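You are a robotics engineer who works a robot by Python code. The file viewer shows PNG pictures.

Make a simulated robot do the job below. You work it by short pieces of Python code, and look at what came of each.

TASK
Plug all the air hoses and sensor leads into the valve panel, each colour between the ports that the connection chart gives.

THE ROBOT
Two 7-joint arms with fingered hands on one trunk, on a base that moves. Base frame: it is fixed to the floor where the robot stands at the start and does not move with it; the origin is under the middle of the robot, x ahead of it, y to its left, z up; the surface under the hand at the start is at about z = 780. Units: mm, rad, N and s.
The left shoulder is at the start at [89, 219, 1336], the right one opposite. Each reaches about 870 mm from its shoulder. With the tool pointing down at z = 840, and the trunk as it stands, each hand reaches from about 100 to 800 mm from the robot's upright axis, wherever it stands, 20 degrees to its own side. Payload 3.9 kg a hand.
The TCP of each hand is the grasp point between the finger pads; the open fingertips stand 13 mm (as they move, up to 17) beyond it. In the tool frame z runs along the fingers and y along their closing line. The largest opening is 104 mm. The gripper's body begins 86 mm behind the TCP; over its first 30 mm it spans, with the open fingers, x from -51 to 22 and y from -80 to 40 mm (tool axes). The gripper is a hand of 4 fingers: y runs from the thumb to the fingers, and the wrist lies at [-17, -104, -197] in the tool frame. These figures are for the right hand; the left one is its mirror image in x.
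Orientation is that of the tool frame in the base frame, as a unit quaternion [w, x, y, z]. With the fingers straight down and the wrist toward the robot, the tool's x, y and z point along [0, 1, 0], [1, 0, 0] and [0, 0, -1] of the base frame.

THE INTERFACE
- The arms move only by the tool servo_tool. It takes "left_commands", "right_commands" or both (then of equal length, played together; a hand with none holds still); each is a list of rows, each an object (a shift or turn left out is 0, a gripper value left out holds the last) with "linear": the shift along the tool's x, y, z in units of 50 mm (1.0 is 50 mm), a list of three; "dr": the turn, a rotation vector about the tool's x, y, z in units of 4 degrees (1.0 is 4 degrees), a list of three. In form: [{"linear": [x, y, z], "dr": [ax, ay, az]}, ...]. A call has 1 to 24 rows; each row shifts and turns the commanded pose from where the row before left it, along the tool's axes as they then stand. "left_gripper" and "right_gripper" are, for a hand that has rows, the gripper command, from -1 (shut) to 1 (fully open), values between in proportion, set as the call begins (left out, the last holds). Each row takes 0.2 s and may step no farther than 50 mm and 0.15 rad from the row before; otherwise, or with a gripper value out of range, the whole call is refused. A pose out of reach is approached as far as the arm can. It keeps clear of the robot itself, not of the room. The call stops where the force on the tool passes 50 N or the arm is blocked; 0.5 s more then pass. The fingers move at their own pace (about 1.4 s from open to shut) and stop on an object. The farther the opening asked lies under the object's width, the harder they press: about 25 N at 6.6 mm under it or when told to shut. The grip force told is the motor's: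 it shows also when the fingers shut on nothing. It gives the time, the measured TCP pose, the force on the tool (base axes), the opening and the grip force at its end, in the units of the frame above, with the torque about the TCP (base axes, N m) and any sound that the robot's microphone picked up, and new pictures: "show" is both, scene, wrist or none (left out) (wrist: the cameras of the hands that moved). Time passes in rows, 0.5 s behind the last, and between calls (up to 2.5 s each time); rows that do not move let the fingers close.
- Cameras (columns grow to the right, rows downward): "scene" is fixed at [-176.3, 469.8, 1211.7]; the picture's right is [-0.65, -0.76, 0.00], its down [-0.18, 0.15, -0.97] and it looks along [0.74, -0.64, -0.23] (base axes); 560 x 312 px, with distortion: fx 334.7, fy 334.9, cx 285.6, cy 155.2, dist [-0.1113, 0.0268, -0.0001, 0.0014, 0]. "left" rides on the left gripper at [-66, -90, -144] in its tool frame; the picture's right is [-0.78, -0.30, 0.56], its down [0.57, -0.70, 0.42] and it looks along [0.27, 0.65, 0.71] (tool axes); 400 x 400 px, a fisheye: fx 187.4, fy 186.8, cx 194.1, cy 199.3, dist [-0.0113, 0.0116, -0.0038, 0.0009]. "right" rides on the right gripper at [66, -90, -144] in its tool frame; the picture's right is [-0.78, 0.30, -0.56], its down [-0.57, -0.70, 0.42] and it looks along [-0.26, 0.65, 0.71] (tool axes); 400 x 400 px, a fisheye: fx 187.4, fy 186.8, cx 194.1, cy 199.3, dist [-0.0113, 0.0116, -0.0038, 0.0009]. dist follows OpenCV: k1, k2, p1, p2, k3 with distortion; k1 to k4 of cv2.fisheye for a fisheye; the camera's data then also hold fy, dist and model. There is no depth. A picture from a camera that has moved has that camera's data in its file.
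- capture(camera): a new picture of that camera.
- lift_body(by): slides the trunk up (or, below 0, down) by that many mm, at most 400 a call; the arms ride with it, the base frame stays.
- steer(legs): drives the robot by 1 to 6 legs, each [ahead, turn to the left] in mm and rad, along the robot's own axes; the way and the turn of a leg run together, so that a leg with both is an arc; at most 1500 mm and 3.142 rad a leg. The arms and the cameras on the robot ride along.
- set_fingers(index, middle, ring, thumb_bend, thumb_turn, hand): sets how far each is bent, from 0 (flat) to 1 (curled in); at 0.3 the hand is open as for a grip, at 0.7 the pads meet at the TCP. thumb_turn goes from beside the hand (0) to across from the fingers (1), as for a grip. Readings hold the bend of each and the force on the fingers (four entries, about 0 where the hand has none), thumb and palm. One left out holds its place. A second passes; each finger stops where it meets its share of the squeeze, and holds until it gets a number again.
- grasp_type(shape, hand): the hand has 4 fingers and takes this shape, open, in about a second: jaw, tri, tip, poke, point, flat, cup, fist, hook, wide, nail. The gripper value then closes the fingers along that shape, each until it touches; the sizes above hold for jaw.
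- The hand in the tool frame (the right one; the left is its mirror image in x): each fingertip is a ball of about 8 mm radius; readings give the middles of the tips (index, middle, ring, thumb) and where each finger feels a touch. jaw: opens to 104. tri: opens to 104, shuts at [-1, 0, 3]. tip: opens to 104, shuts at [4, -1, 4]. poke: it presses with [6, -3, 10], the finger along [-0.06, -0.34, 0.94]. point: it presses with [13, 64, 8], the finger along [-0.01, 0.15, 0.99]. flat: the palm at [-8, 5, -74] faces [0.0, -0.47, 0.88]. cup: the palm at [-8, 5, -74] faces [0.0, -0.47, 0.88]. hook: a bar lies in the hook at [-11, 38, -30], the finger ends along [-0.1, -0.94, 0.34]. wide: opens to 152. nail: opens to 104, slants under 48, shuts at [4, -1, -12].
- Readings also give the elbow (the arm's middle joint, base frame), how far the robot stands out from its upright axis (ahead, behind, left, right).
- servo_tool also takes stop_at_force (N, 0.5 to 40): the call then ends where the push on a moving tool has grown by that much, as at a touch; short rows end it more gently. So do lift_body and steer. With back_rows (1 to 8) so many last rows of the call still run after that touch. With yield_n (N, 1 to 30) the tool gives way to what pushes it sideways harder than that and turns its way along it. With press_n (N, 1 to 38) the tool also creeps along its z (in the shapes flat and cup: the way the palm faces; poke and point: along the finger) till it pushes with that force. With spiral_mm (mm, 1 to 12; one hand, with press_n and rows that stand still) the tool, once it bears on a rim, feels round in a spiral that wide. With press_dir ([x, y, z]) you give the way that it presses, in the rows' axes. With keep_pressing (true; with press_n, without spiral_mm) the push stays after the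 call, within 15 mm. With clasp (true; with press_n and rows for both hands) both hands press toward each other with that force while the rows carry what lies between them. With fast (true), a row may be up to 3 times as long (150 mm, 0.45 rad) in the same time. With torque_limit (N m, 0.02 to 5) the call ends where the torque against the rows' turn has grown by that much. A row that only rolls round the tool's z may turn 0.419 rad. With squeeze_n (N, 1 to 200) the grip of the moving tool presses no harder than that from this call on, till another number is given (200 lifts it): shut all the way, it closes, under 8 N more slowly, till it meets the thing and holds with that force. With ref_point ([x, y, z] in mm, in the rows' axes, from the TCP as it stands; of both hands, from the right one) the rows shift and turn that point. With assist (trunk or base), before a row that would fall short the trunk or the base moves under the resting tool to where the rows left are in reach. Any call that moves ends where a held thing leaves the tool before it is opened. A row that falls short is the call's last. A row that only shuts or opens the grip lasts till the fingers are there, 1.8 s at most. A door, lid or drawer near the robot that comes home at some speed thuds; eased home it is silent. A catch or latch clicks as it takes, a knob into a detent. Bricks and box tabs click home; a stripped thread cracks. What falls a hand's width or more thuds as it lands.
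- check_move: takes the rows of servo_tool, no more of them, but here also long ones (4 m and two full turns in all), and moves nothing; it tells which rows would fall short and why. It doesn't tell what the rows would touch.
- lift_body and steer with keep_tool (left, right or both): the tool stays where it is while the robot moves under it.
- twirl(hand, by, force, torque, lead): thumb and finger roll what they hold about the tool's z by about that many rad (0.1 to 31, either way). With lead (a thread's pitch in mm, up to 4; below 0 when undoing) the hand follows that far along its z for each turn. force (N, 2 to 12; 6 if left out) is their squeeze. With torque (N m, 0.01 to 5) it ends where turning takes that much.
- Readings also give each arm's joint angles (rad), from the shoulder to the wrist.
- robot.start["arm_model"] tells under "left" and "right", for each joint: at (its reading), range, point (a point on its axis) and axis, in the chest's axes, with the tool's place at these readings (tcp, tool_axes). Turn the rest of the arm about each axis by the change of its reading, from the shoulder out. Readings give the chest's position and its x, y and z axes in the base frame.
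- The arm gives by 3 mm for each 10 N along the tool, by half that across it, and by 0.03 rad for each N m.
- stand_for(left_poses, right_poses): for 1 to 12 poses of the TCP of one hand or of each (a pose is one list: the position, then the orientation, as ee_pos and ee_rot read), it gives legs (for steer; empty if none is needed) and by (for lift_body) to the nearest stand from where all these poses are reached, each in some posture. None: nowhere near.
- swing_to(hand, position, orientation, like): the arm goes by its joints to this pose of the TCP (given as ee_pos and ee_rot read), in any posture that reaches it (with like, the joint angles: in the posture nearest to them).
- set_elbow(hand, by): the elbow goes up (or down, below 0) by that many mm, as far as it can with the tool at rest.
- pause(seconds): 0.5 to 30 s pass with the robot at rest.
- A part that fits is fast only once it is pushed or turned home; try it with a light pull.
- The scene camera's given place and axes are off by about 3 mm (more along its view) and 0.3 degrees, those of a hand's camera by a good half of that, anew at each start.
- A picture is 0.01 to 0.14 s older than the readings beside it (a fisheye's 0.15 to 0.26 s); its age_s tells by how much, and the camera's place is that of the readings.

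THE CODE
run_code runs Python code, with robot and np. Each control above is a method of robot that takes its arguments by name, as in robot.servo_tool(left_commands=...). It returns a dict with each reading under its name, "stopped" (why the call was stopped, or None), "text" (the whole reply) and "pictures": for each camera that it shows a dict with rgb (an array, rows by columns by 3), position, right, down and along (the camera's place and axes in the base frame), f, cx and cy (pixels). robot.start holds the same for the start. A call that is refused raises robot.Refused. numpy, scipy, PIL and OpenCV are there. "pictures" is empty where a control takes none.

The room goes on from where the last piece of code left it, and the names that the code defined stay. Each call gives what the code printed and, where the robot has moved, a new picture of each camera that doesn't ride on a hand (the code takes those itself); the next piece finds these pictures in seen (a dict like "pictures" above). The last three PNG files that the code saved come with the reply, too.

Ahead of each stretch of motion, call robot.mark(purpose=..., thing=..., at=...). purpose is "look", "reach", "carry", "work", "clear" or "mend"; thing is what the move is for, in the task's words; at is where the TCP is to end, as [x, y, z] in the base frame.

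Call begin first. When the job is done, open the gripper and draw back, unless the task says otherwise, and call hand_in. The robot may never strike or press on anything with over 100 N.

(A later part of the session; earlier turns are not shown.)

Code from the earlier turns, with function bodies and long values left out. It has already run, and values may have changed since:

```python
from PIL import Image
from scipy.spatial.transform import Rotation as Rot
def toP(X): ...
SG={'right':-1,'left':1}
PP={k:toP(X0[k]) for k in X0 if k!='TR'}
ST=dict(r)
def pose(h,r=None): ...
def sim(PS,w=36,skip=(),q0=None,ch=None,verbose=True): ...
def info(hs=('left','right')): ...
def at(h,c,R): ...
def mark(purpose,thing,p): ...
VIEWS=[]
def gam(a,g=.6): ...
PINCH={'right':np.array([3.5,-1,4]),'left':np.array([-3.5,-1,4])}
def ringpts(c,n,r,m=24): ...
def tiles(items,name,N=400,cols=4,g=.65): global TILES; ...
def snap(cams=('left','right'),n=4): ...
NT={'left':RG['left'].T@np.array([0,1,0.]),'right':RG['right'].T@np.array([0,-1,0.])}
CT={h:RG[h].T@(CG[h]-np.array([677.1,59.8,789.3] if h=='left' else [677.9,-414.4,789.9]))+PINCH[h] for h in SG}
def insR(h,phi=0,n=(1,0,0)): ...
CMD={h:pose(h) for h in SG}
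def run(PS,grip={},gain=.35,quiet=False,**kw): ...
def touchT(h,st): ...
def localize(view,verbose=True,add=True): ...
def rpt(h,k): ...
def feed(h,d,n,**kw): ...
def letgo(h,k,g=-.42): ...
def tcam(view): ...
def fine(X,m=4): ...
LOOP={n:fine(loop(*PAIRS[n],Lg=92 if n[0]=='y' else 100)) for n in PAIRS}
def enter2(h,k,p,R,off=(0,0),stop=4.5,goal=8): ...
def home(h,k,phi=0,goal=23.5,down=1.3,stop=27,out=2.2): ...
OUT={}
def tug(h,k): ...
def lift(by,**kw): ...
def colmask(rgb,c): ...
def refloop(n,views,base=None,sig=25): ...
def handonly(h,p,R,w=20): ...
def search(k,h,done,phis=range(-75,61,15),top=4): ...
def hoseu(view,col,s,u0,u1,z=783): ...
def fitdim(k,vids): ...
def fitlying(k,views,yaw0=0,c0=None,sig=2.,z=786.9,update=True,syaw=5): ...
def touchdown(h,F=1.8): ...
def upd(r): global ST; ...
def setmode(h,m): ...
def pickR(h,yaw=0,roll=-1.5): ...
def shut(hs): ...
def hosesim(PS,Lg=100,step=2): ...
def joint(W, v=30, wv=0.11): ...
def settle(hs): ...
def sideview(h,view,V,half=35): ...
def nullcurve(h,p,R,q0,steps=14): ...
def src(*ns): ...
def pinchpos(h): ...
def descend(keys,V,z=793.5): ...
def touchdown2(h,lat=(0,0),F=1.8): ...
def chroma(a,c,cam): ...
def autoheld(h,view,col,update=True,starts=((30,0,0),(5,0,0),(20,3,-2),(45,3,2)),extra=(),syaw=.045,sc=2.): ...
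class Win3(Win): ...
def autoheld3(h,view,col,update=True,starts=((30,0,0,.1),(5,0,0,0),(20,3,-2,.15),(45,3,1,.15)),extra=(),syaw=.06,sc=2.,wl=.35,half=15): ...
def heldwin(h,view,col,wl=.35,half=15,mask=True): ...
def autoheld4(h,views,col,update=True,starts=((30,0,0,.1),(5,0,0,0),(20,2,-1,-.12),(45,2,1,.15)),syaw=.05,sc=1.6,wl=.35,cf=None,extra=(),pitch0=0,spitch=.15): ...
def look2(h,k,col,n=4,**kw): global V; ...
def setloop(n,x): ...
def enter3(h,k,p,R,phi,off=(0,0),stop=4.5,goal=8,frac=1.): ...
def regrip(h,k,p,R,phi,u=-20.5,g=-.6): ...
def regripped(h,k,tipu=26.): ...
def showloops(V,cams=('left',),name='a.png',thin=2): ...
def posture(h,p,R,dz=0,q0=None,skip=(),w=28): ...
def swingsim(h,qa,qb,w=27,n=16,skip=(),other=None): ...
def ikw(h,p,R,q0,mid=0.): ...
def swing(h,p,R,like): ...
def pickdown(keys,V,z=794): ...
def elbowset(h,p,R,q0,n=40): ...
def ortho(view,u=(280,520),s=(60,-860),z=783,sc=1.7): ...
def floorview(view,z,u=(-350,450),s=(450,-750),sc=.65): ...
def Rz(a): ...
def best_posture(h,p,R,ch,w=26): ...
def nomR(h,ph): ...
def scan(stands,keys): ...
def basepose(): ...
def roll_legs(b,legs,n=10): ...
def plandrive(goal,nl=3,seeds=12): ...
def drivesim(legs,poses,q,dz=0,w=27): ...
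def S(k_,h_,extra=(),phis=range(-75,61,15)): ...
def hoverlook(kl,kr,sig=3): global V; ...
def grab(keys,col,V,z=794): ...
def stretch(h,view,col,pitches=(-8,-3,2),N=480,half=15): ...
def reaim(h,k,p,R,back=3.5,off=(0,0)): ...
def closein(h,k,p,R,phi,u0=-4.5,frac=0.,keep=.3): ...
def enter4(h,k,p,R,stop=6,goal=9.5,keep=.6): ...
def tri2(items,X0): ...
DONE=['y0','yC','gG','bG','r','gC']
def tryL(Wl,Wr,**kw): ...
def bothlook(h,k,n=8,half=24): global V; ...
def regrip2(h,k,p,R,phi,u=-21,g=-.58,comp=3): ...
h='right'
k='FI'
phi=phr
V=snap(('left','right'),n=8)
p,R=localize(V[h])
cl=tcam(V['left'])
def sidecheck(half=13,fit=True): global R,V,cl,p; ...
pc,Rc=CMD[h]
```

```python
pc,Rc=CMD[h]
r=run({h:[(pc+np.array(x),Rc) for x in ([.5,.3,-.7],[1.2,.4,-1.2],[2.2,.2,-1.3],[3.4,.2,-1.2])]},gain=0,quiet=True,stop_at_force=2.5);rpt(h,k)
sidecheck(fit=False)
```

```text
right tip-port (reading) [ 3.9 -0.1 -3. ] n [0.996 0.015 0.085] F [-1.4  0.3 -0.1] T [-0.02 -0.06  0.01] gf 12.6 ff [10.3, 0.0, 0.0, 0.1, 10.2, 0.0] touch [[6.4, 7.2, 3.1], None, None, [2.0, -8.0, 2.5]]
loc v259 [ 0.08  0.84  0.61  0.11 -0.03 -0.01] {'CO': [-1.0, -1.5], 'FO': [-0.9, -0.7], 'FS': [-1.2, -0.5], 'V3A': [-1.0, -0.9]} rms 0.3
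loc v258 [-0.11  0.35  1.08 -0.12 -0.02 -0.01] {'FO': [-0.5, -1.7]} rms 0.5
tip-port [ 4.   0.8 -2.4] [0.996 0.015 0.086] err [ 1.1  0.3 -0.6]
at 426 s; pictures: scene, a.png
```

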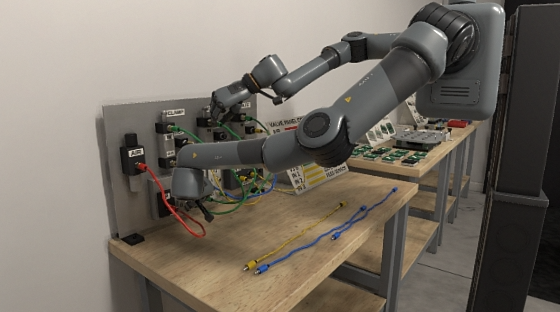

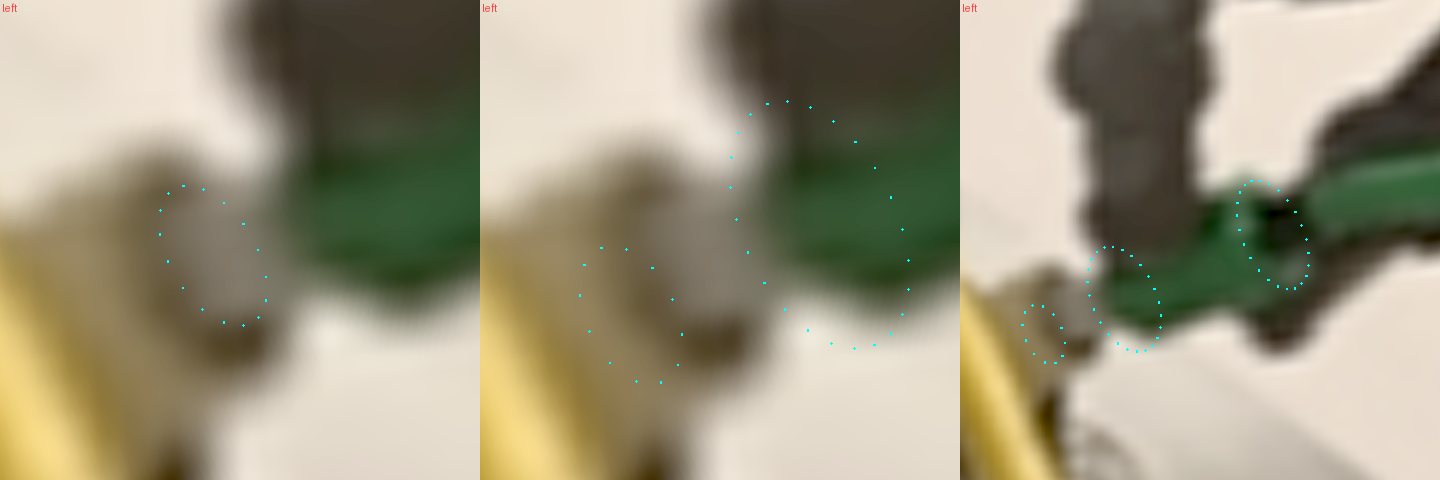

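```python
pc,Rc=CMD[h]
r=run({h:[(pc+np.array(x),Rc) for x in ([.2,0,1.2],[.5,-.2,2.5],[1.2,-.3,3.3],[3,-.3,3.4],[5,-.3,3.4],[7,-.3,3.4])]},gain=0,quiet=True,stop_at_force=4);rpt(h,k)
sidecheck(fit=False)
```

```text
>> stopped in row 6 (right hand): the force on the tool changed by as much as was asked; the commanded pose now lies on the row's line, as far along as the tool got
right tip-port (reading) [ 5.9 -1.8 -0.2] n [0.997 0.012 0.078] F [-2.7 -0.5 -0.9] T [-0.01  0.02 -0.01] gf 24.5 ff [21.5, 0.1, 0.0, 0.0, 22.6, 0.0] touch [[5.6, 6.6, 3.1], None, None, [-0.3, -6.5, 2.2]]
loc v261 [ 1.27  0.47  1.43  0.06 -0.11 -0.11] {'CO': [1.9, -4.2], 'FO': [0.1, -3.1], 'FS': [-0.8, -2.2], 'V3A': [0.0, -3.5]} rms 0.6
loc v260 [-0.21  0.29  1.26 -0.12 -0.03 -0.01] {'FO': [-0.2, -2.0]} rms 0.5
tip-port [ 7.1 -1.3  1.3] [0.997 0.01  0.08 ] err [0. 0. 0.]
at 428 s; pictures: scene, a.png
```

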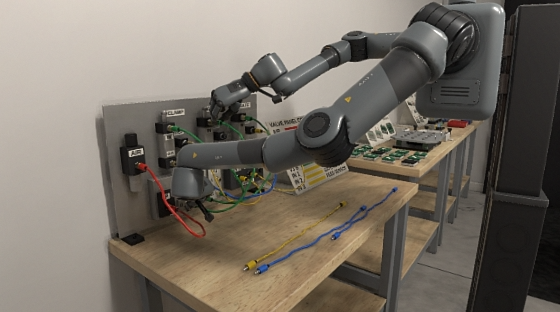

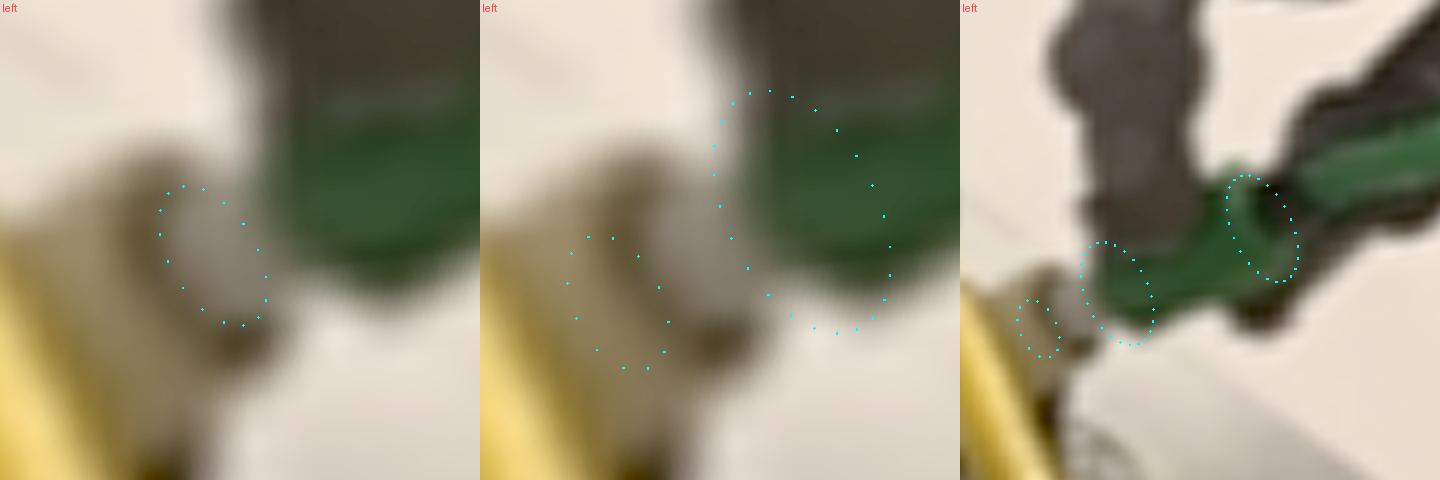

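```python
cr=tcam(V[h])
ax=[ringpts(PP[k]+[x,0,0],[1,0,0],7) for x in (-9,-33)]
tiles([(cl,PP[k]-[20,0,0],26,[],'left'),(cl,PP[k]-[20,0,0],26,ax,'left'),(cr,PP[k]-[22,0,0],24,[],'own'),(cr,PP[k]-[22,0,0],24,ax,'own')],'a.png',N=600,cols=2)
```

```text
at 428 s; pictures: a.png
```

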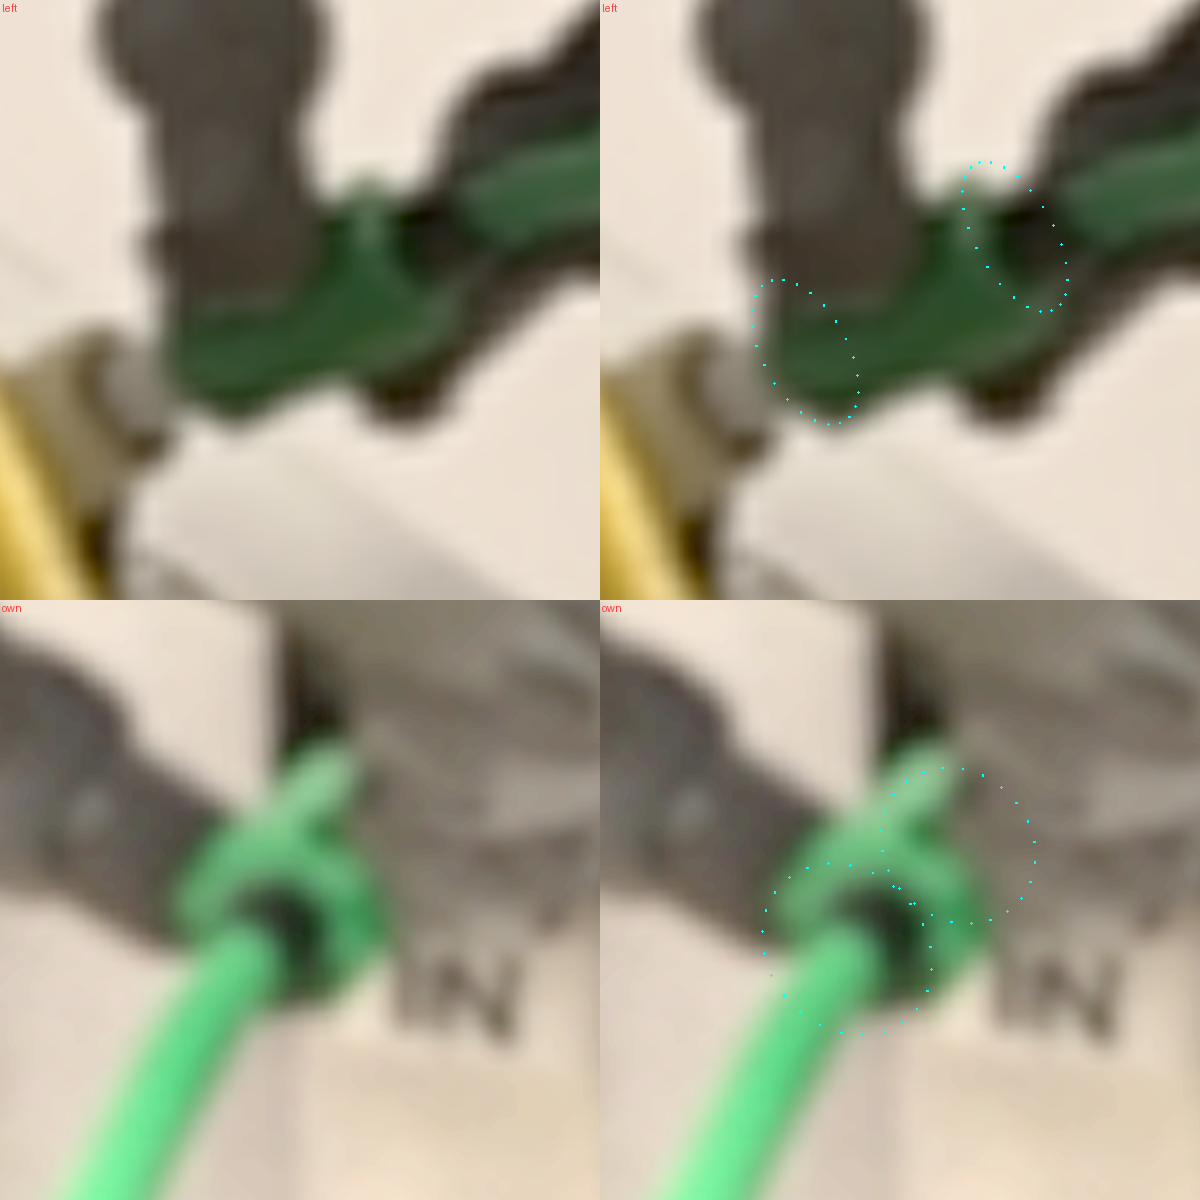

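```python
Xr=tri2([(0,(405,262)),(2,(283,915))],PP[k]-[33,0,0]);print('rear',(Xr-PP[k]).round(1),'pinch',(p+R@PINCH[h]-PP[k]).round(1))
t=touchT(h,ST);print(((p+t@R.T)-PP[k]).round(1))
```

```text
rear [-29.7  -2.    1.6] pinch [-21.7  -1.7   3.1]
[[-21.7   6.1   3. ]
 [-20.7  -7.8   6.5]]
at 428 s; pictures: none, as the robot has not moved
```

```python
mark('mend','green plug at FEED IN: centre the pinch',at(h,PP[k]-[21,0,0],insR(h,phi))[0])
v,p,R=regrip2(h,k,p,R,phi,u=-21.5,comp=4)
V=snap(('left',),n=6);localize(V['left'],add=False);cl=tcam(V['left']);cr=tcam(v)
tiles([(cl,PP[k]-[20,0,0],26,ax,'left'),(cr,PP[k]-[22,0,0],24,ax,'own')],'a.png',N=600,cols=2)
```

```text
shift [ 0.2  1.6 -3.6]
right pinch [ 688.9 -169.7 1075.3] F [-0.5  0.  -0.8] w 20.1 gf 0.1 tips [8.6, 17.0, 3.9] [-0.7, -21.0, 2.8] ff [0.0, 0.0, 0.0, 0.1, 0.0, 0.0] q [ 1.55  0.42 -1.68  1.42  0.44 -0.65  0.61]
loc v262 [ 0.26  0.79  0.45  0.05 -0.   -0.07] {'CO': [-0.0, -1.3], 'FO': [-0.7, -1.0], 'FS': [-1.1, -0.5], 'V3A': [-0.7, -0.2]} rms 0.4
pinch-port [-24.    2.3  -2. ]
loc v263 [ 0.01 -0.03 -0.08  0.01  0.    0.  ] {'FO': [0.0, 0.1]} rms 0.0
at 430 s; pictures: scene, a.png
```

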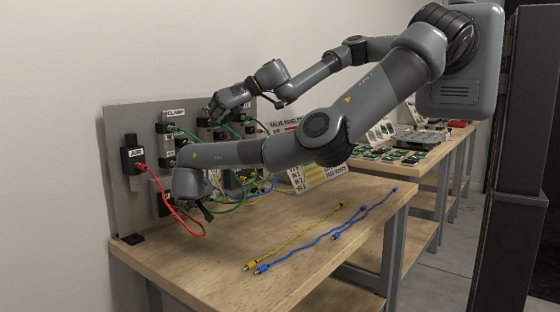

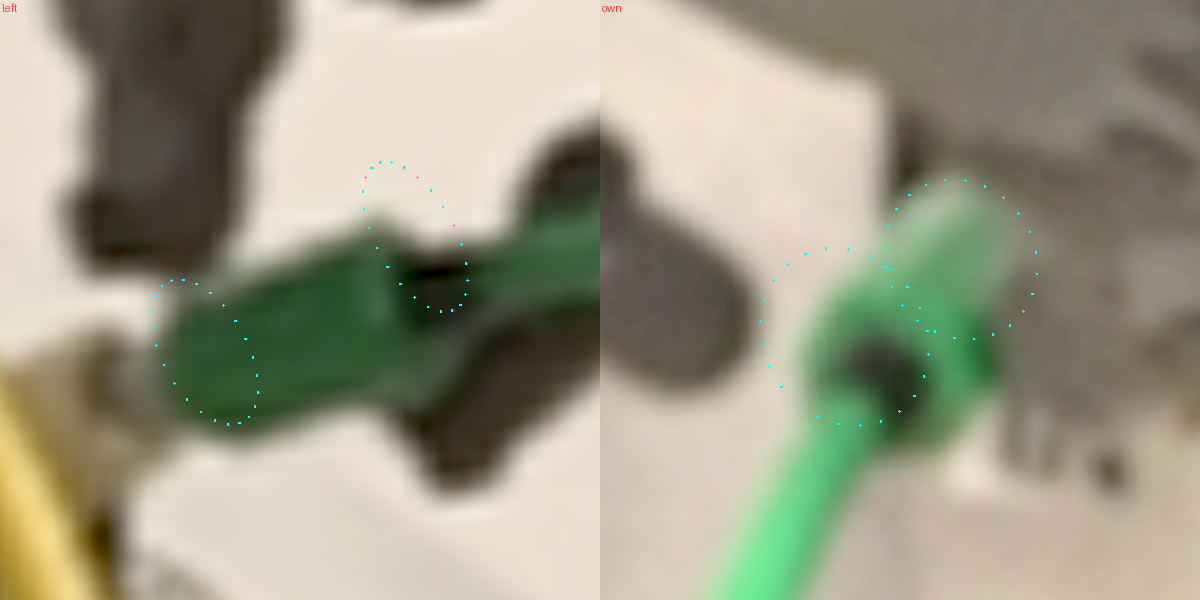

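```python
feed(h,[2.2,-2.2,0],1)
ok=regripped(h,k,tipu=27.);print(ok)
V=snap(('left','right'),n=6);localize(V['left'],add=False);p,R=localize(V[h]);cl=tcam(V['left']);cr=tcam(V[h]);print((p+R@PINCH[h]-PP[k]).round(1),(pose(h)[0]-CMD[h][0]).round(1))
tiles([(cl,PP[k]-[20,0,0],26,ax,'left'),(cr,PP[k]-[22,0,0],24,ax,'own')],'a.png',N=600,cols=2)
```

```text
right pinch [ 692.4 -173.7 1076.2] F [-0.8 -0.9 -0.2] w 7.4 gf 25.0 tips [7.7, 8.9, 4.0] [-1.5, -13.2, 2.2] ff [23.1, 0.0, 0.1, 0.0, 23.6, 0.1] q [ 1.55  0.42 -1.68  1.42  0.45 -0.65  0.61]
right touch [[6.1, 5.0, 3.5], None, None, [-0.3, -8.6, 2.3]]
right tip-port (reading) [ 6.3 -2.4 -1.5] n [ 1. -0. -0.] F [-0.8 -0.9 -0.2] T [ 0.03  0.02 -0.08] gf 25.0 ff [23.1, 0.0, 0.1, 0.0, 23.6, 0.1] touch [[6.1, 5.0, 3.5], None, None, [-0.3, -8.6, 2.3]]
touch rel port [[-21.4, 3.9, -2.3], [-20.0, -10.6, 1.6]]
True
loc v264 [-0.03 -0.07 -0.07  0.01 -0.   -0.  ] {'FO': [0.2, 0.1]} rms 0.0
loc v265 [ 0.95  0.58  0.77  0.08 -0.07 -0.13] {'CO': [1.6, -2.9], 'FO': [-0.1, -1.9], 'FS': [-0.9, -1.2], 'V3A': [-0.4, -2.0]} rms 0.5
[-19.7  -1.8  -0.8] [1.  0.4 0.6]
at 432 s; pictures: scene, a.png
```

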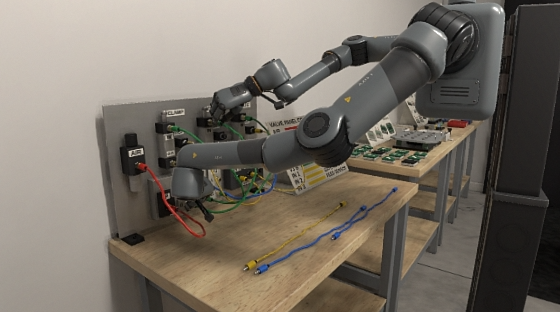

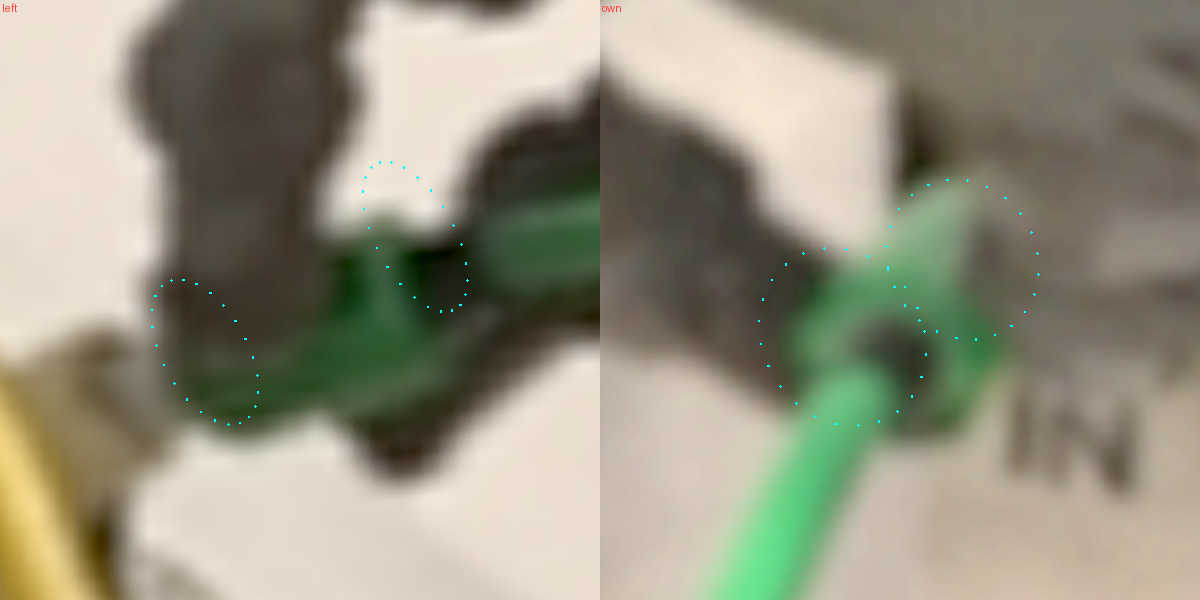

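```python
print(SG,(tri2([(0,(412,305)),(1,(900,350))],PP[k]-[33,0,0])-PP[k]).round(1))
mark('work','green hose plug into FEED IN',at(h,PP[k]-[10,0,0],insR(h,phi))[0])
feed(h,[.8,2.6,.3],2);rpt(h,k)
V=snap(('left','right'),n=6);localize(V['left'],add=False);p,R=localize(V[h]);cl=tcam(V['left']);cr=tcam(V[h]);print((p+R@PINCH[h]-PP[k]).round(1),(pose(h)[0]-CMD[h][0]).round(1))
t=touchT(h,ST);print(((p+t@R.T)-PP[k]).round(1))
tiles([(cl,PP[k]-[20,0,0],26,ax,'left'),(cr,PP[k]-[22,0,0],24,ax,'own')],'a.png',N=600,cols=2)
```

```text
{'right': -1, 'left': 1} [-29.2  -3.5  -2. ]
right tip-port (reading) [ 6.5 -0.9 -0.9] n [ 1.    -0.002 -0.007] F [-3.3 -3.4 -0.6] T [-0.03  0.04 -0.09] gf 25.6 ff [22.9, 0.1, 0.0, 0.0, 25.3, 0.0] touch [[6.2, 5.1, 2.9], None, None, [-0.5, -9.7, 2.6]]
loc v266 [-0.46 -0.22  0.41 -0.01 -0.05 -0.04] {'FO': [1.1, -1.0]} rms 0.3
loc v267 [-0.22 -0.14 -0.48 -0.05  0.07 -0.08] {'CO': [0.5, 0.5], 'FO': [0.2, 0.8], 'FS': [-0.0, 0.7], 'V3A': [0.4, 1.8]} rms 0.4
[-20.7  -1.   -1.2] [ 0.5 -0.6  1.1]
[[-21.9   5.5  -1.6]
 [-19.9 -10.3   1.8]]
at 433 s; pictures: scene, a.png
```

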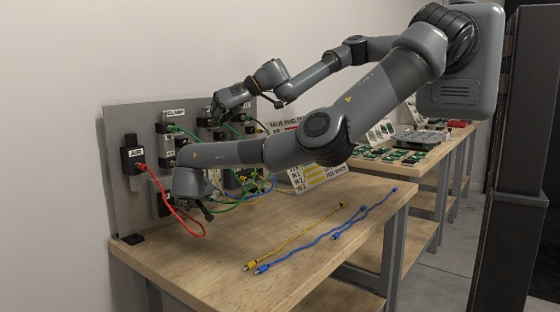

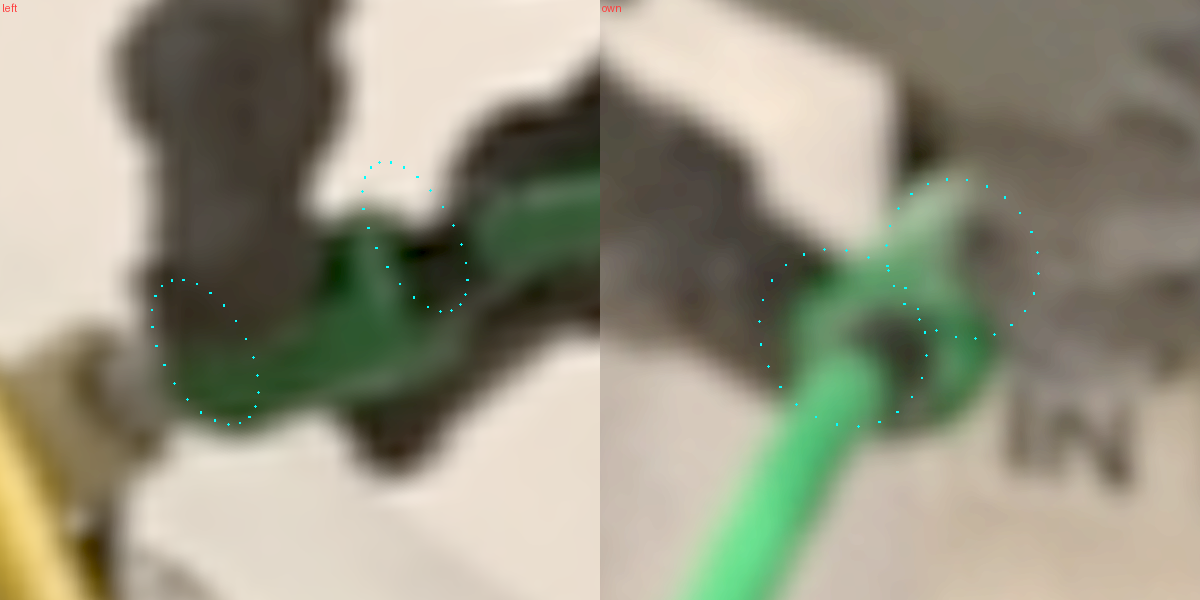

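```python
pc,Rc=CMD[h];piv=pc+Rc@PINCH[h]+[8,0,0]
def yawed(a,du=0):
    Q=Rot.from_euler('z',a,degrees=True).as_matrix();return (piv+Q@(pc-piv)+[du,0,0],Q@Rc)
PS={h:[yawed(-2.2,.3),yawed(-4.5,.8)]};sim(PS,w=20,skip=(k,))
r=run(PS,gain=0,quiet=True);
p1,R1=pose(h);NT[h]=R1.T@np.array([1.,0,0]);CT[h]=PINCH[h]+NT[h]*1.;rpt(h,k)
V=snap(('left','right'),n=6);localize(V['left'],add=False);p,R=localize(V[h]);cl=tcam(V['left']);cr=tcam(V[h]);print((p+R@PINCH[h]-PP[k]).round(1),(pose(h)[0]-CMD[h][0]).round(1))
t=touchT(h,ST);print(((p+t@R.T)-PP[k]).round(1))
tiles([(cl,PP[k]-[20,0,0],26,ax,'left'),(cr,PP[k]-[22,0,0],24,ax,'own')],'a.png',N=600,cols=2)
```

```text
right n 2 ikerr 0 margin (np.float64(0.78), 1, 2) q [ 1.56  0.38 -1.68  1.39  0.47 -0.72  0.64] [('Fcyl', (21.9, 1, 0)), ('Fsens', (44.3, 0, 10)), ('FS', (44.4, 0, 10)), ('plate', (61.2, 1, 36))]
arm-arm (144, 1)
right tip-port (reading) [ 6.6 -0.2 -0.9] n [ 1. -0.  0.] F [-3.5 -2.8 -0.5] T [-0.02 -0.02 -0.06] gf 25.4 ff [23.2, 0.0, 0.1, 0.1, 25.2, 0.0] touch [[5.4, 4.3, 3.6], None, None, [0.9, -8.7, 3.3]]
loc v268 [-0.67 -0.32  0.57 -0.01 -0.07 -0.06] {'FO': [1.6, -1.4]} rms 0.4
loc v269 [-0.38  1.37  0.3   0.08  0.04  0.01] {'CO': [-2.3, -0.3], 'FO': [-1.8, -0.1], 'FS': [-1.6, 0.1], 'V3A': [-1.5, 0.7]} rms 0.4
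[-20.7   1.2  -0.6] [-0.2 -0.6  0.9]
[[-20.6   6.7  -1. ]
 [-20.8  -6.9   0.9]]
at 434 s; pictures: scene, a.png
```

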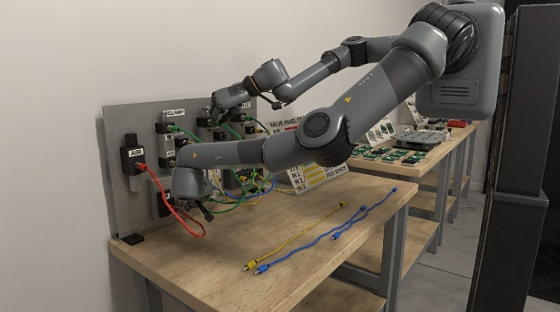

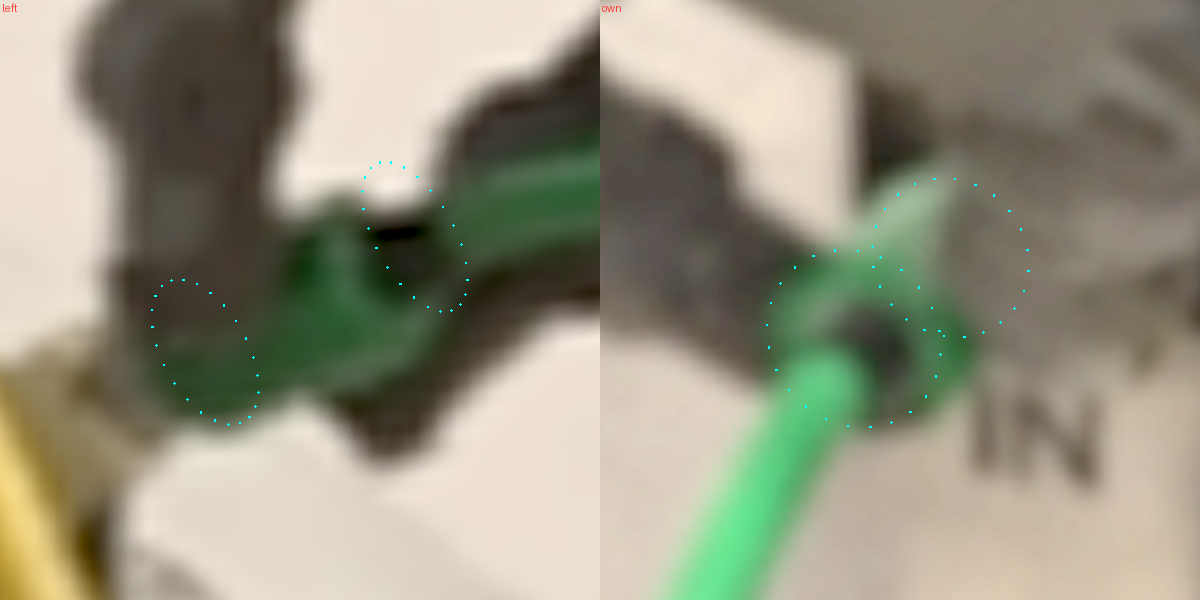

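```python
ok=home(h,k,phi,down=.4,out=1.2);print('snap',ok)
```

```text
right tip-port (reading) [10.7  3.3  0.5] n [ 1.     0.011 -0.003] F [-16.6  -3.4   0.2] T [-0.06  0.06 -0.06] gf 25.0 ff [24.9, 0.1, 0.1, 0.0, 28.8, 0.1] touch [[7.0, 4.8, 3.4], None, None, [3.0, -10.5, 3.6]]
snap False
at 436 s; pictures: scene
```

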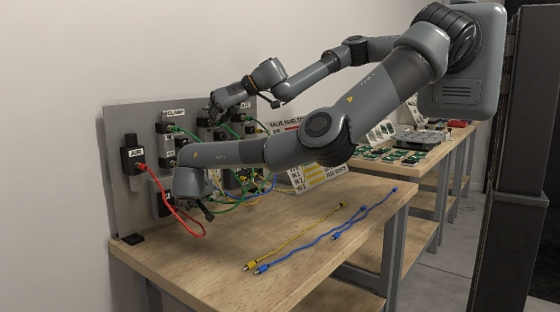

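```python
def twolook(half=26):
    global V,p,R,cl,cr
    o='left' if h=='right' else 'right'
    V=snap(('left','right'),n=6);localize(V[o],add=False,verbose=False);p,R=localize(V[h]);cl=tcam(V[o]);cr=tcam(V[h]);print('pinch',(p+R@PINCH[h]-PP[k]).round(1),'err',(pose(h)[0]-CMD[h][0]).round(1))
    t=touchT(h,ST)
    if t is not None: print(((p+t@R.T)-PP[k]).round(1).tolist())
    ax=[ringpts(PP[k]+[x,0,0],[1,0,0],7) for x in (0,-23.5)]
    tiles([(cl,PP[k]-[18,0,0],half,ax,o),(cr,PP[k]-[20,0,0],24,ax,'own')],'a.png',N=600,cols=2)
twolook();info([h]);print(r['text'][-300:])
```

```text
loc v271 [ 0.28  0.24  1.86  0.12 -0.04  0.02] {'CO': [-0.5, -2.7], 'FO': [-0.2, -2.4], 'FS': [-0.3, -1.9], 'V3A': [-0.5, -2.4]} rms 0.3
pinch [-16.    3.2   2.4] err [0. 0. 0.]
[[-17.0, 9.6, 1.1], [-17.6, -6.2, 2.2]]
right pinch [ 696.8 -168.3 1078.3] F [-16.6  -3.4   0.2] w 7.9 gf 25.0 tips [7.7, 8.9, 4.0] [2.2, -14.9, 2.9] ff [24.9, 0.1, 0.1, 0.0, 28.8, 0.1] q [ 1.56  0.37 -1.67  1.36  0.48 -0.7   0.62]
about the tool's z of: [1.571, -0.524]
trunk travel left (down, up): [-743.0, 197.0]
robot x, y, heading: [131.9, -407.2, 0.363]
stands out: [718.0, 242.0, 460.0, 295.0]
chest position: [129.9, -407.3, 1291.4]
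chest axes: [[0.9359, 0.3522, 0.0004], [-0.3522, 0.9359, 0.0003], [-0.0003, -0.0004, 1.0]]
at 436 s; pictures: a.png
```

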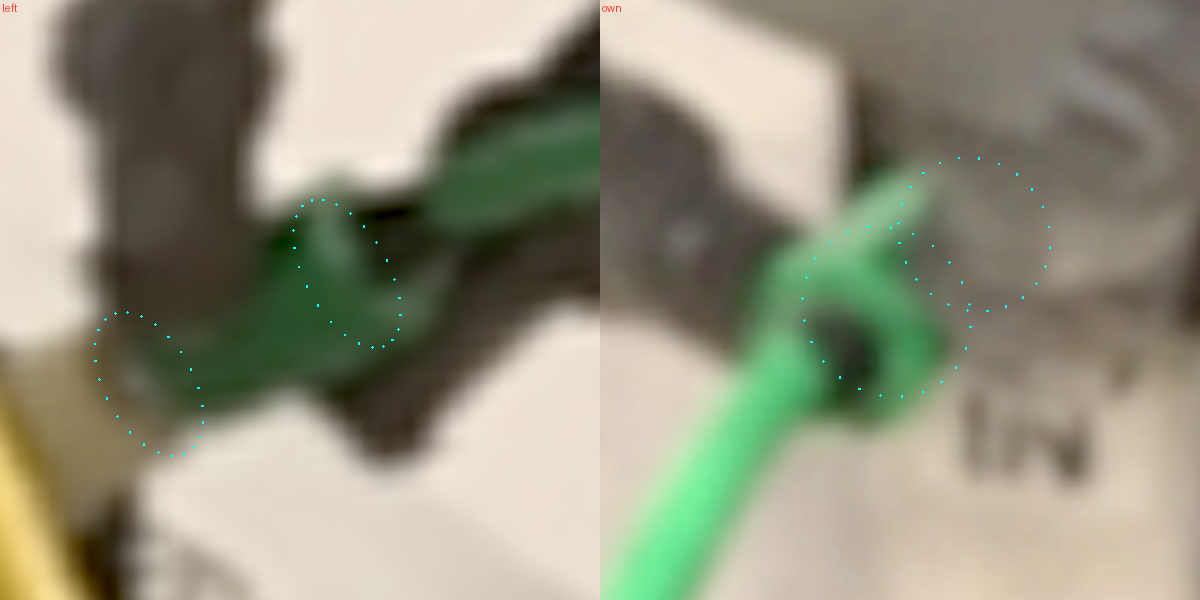

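```python
pc,Rc=CMD[h]
poses=[(pc+np.array(x),Rc) for x in ([.5,-2,-1.5],[2,-3.5,-2.8],[4.5,-4.5,-3.5],[7,-5,-3.8],[9,-5.2,-4])]
r=run({h:poses},gain=0,quiet=True,stop_at_force=11);rpt(h,k);print('snap' in r['text'])
twolook()
```

```text
>> heard: snap
right tip-port (reading) [15.8  0.4 -1.8] n [ 1.     0.013 -0.004] F [-21.   -0.1   3.1] T [-0.02  0.1  -0.12] gf 25.1 ff [26.7, 0.1, 0.1, 0.0, 26.9, 0.0] touch [[5.5, 4.7, 2.9], None, None, [1.4, -8.8, 2.6]]
True
loc v273 [ 0.34 -0.07  0.06 -0.05 -0.02 -0.09] {'CO': [1.3, -0.8], 'FO': [0.3, -0.5], 'FS': [-0.1, -0.2], 'V3A': [0.7, -0.3]} rms 0.4
pinch [-10.9  -0.1  -1.7] err [-3.9  2.2  1.7]
[[-11.2, 5.9, -1.6], [-11.7, -8.1, 0.1]]
at 437 s; pictures: scene, a.png
```

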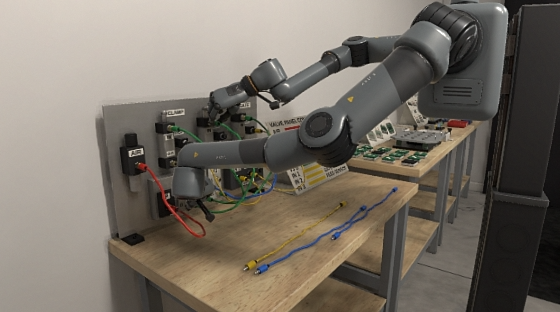

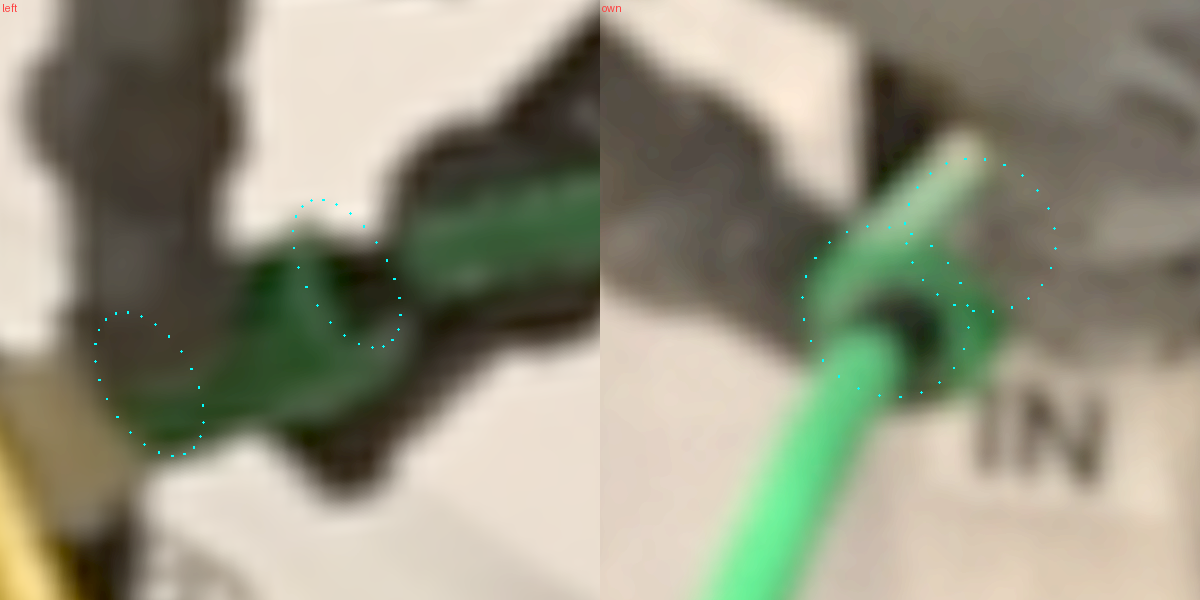

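```python
OUT[h]=np.array([0,-6.5,-5.]);mark('work','green plug at FEED IN: light pull test',pose(h)[0]-[3,0,0])
ok=tug(h,k);print(ok)
```

```text
right tip-port (reading) [14.2  0.  -0.7] n [1.    0.002 0.002] F [-4.  -0.3 -1.7] T [ 0.02  0.02 -0.01] gf 24.5 ff [23.9, 0.0, 0.0, 0.1, 23.4, 0.1] touch [[6.1, 5.5, 2.8], None, None, [-0.6, -9.4, 2.4]]
right tip-port (reading) [13.2 -0.8 -2.5] n [ 1.    -0.002 -0.001] F [ 1.5  1.  -1.9] T [ 0.05  0.03 -0.06] gf 24.8 ff [23.2, 0.1, 0.0, 0.0, 21.5, 0.0] touch [[4.5, 5.6, 2.7], None, None, [-0.7, -8.4, 2.7]]
True
at 439 s; pictures: scene
```

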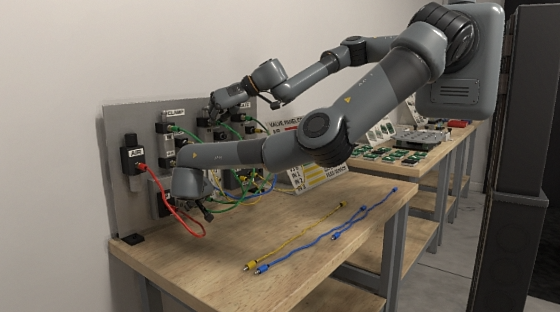

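```python
feed(h,[-2.8,0,.6],1);rpt(h,k)
F=toP(ST[h+'_force'])
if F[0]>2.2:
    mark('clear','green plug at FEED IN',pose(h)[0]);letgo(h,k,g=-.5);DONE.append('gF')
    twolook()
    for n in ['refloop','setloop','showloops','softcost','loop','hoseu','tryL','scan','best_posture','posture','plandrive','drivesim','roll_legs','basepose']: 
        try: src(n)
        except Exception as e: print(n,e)
```

```text
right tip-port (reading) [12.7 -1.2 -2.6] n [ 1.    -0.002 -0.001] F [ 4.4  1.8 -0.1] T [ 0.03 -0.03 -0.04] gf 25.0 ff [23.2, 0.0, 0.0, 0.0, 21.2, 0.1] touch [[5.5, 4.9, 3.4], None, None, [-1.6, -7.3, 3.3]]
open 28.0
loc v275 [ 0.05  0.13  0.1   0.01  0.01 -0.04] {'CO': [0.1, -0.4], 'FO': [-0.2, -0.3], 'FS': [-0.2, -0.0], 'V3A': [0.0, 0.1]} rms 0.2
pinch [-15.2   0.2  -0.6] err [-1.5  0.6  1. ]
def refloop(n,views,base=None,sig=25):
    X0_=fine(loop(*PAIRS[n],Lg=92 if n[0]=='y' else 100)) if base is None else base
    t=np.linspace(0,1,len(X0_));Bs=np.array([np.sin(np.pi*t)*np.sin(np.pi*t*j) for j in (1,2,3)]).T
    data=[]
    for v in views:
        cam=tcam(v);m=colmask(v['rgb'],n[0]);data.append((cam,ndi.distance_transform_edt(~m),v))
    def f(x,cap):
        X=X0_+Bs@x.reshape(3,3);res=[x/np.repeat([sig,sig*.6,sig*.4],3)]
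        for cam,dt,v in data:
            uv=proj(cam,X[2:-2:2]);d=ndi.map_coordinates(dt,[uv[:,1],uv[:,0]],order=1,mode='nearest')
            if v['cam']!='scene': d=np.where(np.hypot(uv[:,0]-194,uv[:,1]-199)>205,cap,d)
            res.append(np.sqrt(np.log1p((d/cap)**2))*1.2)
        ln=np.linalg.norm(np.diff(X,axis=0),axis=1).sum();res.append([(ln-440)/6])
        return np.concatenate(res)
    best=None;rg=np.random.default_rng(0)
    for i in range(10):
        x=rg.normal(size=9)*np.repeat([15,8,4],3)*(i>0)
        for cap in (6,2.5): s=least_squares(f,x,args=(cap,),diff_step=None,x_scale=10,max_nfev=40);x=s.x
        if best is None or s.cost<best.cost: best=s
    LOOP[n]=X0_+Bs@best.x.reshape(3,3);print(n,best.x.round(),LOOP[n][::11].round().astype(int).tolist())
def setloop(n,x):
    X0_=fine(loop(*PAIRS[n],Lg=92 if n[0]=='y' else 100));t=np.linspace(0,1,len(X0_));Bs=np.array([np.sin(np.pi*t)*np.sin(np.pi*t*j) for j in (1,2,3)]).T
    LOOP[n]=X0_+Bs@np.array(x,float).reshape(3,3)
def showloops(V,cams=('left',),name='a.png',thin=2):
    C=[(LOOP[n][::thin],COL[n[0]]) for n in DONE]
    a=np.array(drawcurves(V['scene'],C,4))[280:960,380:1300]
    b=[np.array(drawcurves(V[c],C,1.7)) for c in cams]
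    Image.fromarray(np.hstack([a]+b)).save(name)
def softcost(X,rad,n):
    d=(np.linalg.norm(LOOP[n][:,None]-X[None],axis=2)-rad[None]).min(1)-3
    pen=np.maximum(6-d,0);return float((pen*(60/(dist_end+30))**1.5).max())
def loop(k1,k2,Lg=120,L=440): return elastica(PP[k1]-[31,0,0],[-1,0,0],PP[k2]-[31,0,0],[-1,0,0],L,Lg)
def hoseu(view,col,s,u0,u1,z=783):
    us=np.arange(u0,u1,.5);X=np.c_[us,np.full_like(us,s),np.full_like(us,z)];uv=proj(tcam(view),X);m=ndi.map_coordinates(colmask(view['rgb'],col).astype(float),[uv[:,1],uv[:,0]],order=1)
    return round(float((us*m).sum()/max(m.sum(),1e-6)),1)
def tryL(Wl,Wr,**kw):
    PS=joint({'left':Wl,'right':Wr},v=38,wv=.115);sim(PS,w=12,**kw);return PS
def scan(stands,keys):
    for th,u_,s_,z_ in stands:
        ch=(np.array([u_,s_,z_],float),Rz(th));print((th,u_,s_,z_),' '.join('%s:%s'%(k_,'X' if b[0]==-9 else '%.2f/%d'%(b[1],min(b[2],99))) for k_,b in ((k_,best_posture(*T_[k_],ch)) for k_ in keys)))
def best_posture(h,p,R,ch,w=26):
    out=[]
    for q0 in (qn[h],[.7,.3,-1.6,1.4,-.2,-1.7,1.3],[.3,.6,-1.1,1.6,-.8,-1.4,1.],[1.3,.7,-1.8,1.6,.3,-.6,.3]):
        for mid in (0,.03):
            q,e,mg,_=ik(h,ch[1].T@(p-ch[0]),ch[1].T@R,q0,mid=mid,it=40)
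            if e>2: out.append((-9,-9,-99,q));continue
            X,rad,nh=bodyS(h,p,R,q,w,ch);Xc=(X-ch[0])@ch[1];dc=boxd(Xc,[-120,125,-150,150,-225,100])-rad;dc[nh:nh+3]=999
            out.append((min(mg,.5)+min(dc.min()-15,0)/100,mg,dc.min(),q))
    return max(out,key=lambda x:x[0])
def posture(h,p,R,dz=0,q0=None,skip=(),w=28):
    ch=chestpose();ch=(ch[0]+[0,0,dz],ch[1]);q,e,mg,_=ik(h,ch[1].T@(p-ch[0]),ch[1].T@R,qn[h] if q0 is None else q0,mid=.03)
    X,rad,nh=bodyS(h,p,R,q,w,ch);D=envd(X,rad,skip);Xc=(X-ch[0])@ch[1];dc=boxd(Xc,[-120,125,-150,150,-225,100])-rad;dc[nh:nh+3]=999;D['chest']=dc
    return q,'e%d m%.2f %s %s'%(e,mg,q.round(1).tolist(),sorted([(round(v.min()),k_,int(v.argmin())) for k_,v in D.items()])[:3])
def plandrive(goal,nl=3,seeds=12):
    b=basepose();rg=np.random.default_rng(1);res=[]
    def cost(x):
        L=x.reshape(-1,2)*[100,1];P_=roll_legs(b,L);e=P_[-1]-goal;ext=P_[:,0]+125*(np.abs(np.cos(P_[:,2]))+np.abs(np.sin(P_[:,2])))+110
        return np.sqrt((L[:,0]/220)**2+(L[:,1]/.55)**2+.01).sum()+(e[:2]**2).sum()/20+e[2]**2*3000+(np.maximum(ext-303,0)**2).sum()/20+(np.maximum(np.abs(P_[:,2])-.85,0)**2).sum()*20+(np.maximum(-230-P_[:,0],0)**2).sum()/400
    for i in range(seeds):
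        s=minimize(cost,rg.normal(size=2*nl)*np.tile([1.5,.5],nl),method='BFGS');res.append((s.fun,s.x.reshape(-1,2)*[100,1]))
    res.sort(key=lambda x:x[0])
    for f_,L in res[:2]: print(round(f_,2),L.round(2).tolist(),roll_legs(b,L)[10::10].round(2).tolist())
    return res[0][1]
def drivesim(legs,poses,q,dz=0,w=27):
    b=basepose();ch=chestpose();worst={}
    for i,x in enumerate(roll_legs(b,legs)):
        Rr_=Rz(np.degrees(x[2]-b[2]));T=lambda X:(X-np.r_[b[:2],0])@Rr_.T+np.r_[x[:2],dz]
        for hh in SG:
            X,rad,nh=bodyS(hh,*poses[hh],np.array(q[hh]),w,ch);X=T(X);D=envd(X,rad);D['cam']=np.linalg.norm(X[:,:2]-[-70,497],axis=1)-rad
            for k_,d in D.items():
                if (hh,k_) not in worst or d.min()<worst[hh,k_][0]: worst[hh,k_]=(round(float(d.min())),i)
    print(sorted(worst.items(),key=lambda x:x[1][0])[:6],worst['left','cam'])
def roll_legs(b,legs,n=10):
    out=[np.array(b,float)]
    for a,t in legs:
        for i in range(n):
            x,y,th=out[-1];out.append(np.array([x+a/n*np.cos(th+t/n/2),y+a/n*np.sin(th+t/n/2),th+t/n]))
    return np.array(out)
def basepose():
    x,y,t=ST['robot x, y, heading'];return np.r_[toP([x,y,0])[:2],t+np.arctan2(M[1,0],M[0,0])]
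at 441 s; pictures: scene, a.png
```

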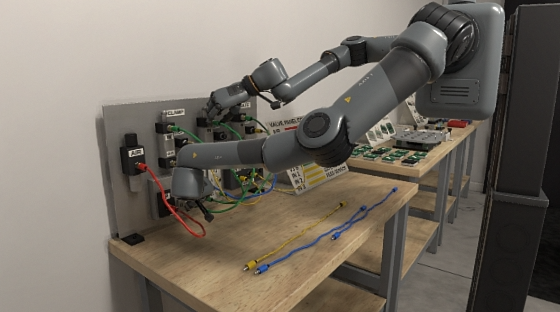

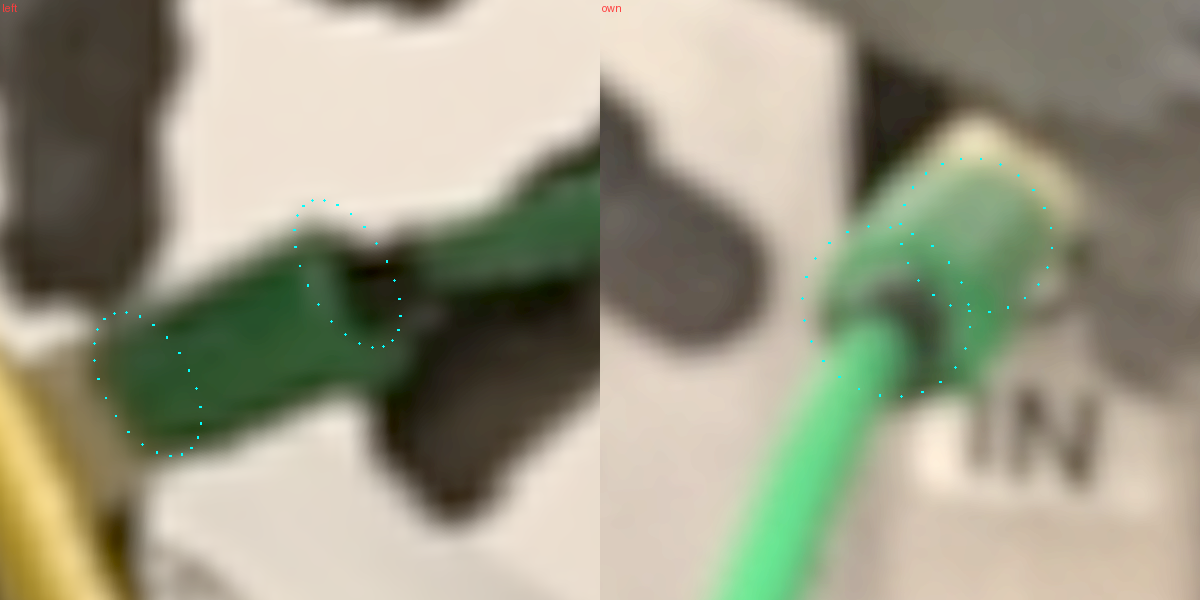

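```python
V=snap(('left','right','scene'),n=6)
for c in ('left','right'): localize(V[c],add=False,verbose=False)
for n in DONE: print(n,LOOP[n][::11].round().astype(int).tolist() if n in LOOP else None)
showloops(V,cams=('left','right'),name='a.png')
Image.fromarray(np.hstack([np.array(Image.fromarray(gam(V[c]['rgb'].astype(float),.8)).resize((800,800),Image.LANCZOS)) for c in ('left','right')])).save('b.png')
```

```text
y0 [[682, -339, 874], [635, -336, 860], [591, -338, 843], [541, -359, 847], [518, -387, 878], [533, -404, 915], [572, -400, 959], [625, -378, 1004], [682, -365, 1027]]
yC [[682, -74, 1027], [633, -84, 982], [614, -109, 907], [628, -142, 860], [639, -178, 842], [624, -215, 831], [610, -249, 833], [632, -273, 856], [682, -282, 874]]
gG [[682, -128, 845], [639, -149, 841], [616, -187, 842], [598, -216, 857], [579, -238, 881], [570, -271, 916], [585, -302, 973], [627, -315, 1041], [682, -317, 1078]]
bG [[682, -128, 891], [632, -128, 883], [585, -142, 873], [541, -189, 877], [530, -246, 904], [563, -281, 942], [608, -296, 966], [640, -310, 974], [682, -317, 978]]
r [[682, 79, 995], [624, 87, 974], [570, 97, 932], [532, 92, 892], [519, 65, 858], [540, 24, 834], [585, -3, 833], [631, -4, 844], [682, 1, 854]]
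gC [[682, -26, 1078], [621, -36, 1056], [584, -74, 1013], [599, -137, 966], [627, -188, 919], [624, -202, 879], [612, -193, 853], [633, -188, 844], [682, -189, 845]]
gF [[682, -68, 845], [628, -76, 840], [580, -101, 843], [550, -134, 872], [546, -160, 920], [563, -172, 971], [592, -175, 1018], [631, -173, 1058], [682, -171, 1078]]
at 441 s; pictures: b.png
```

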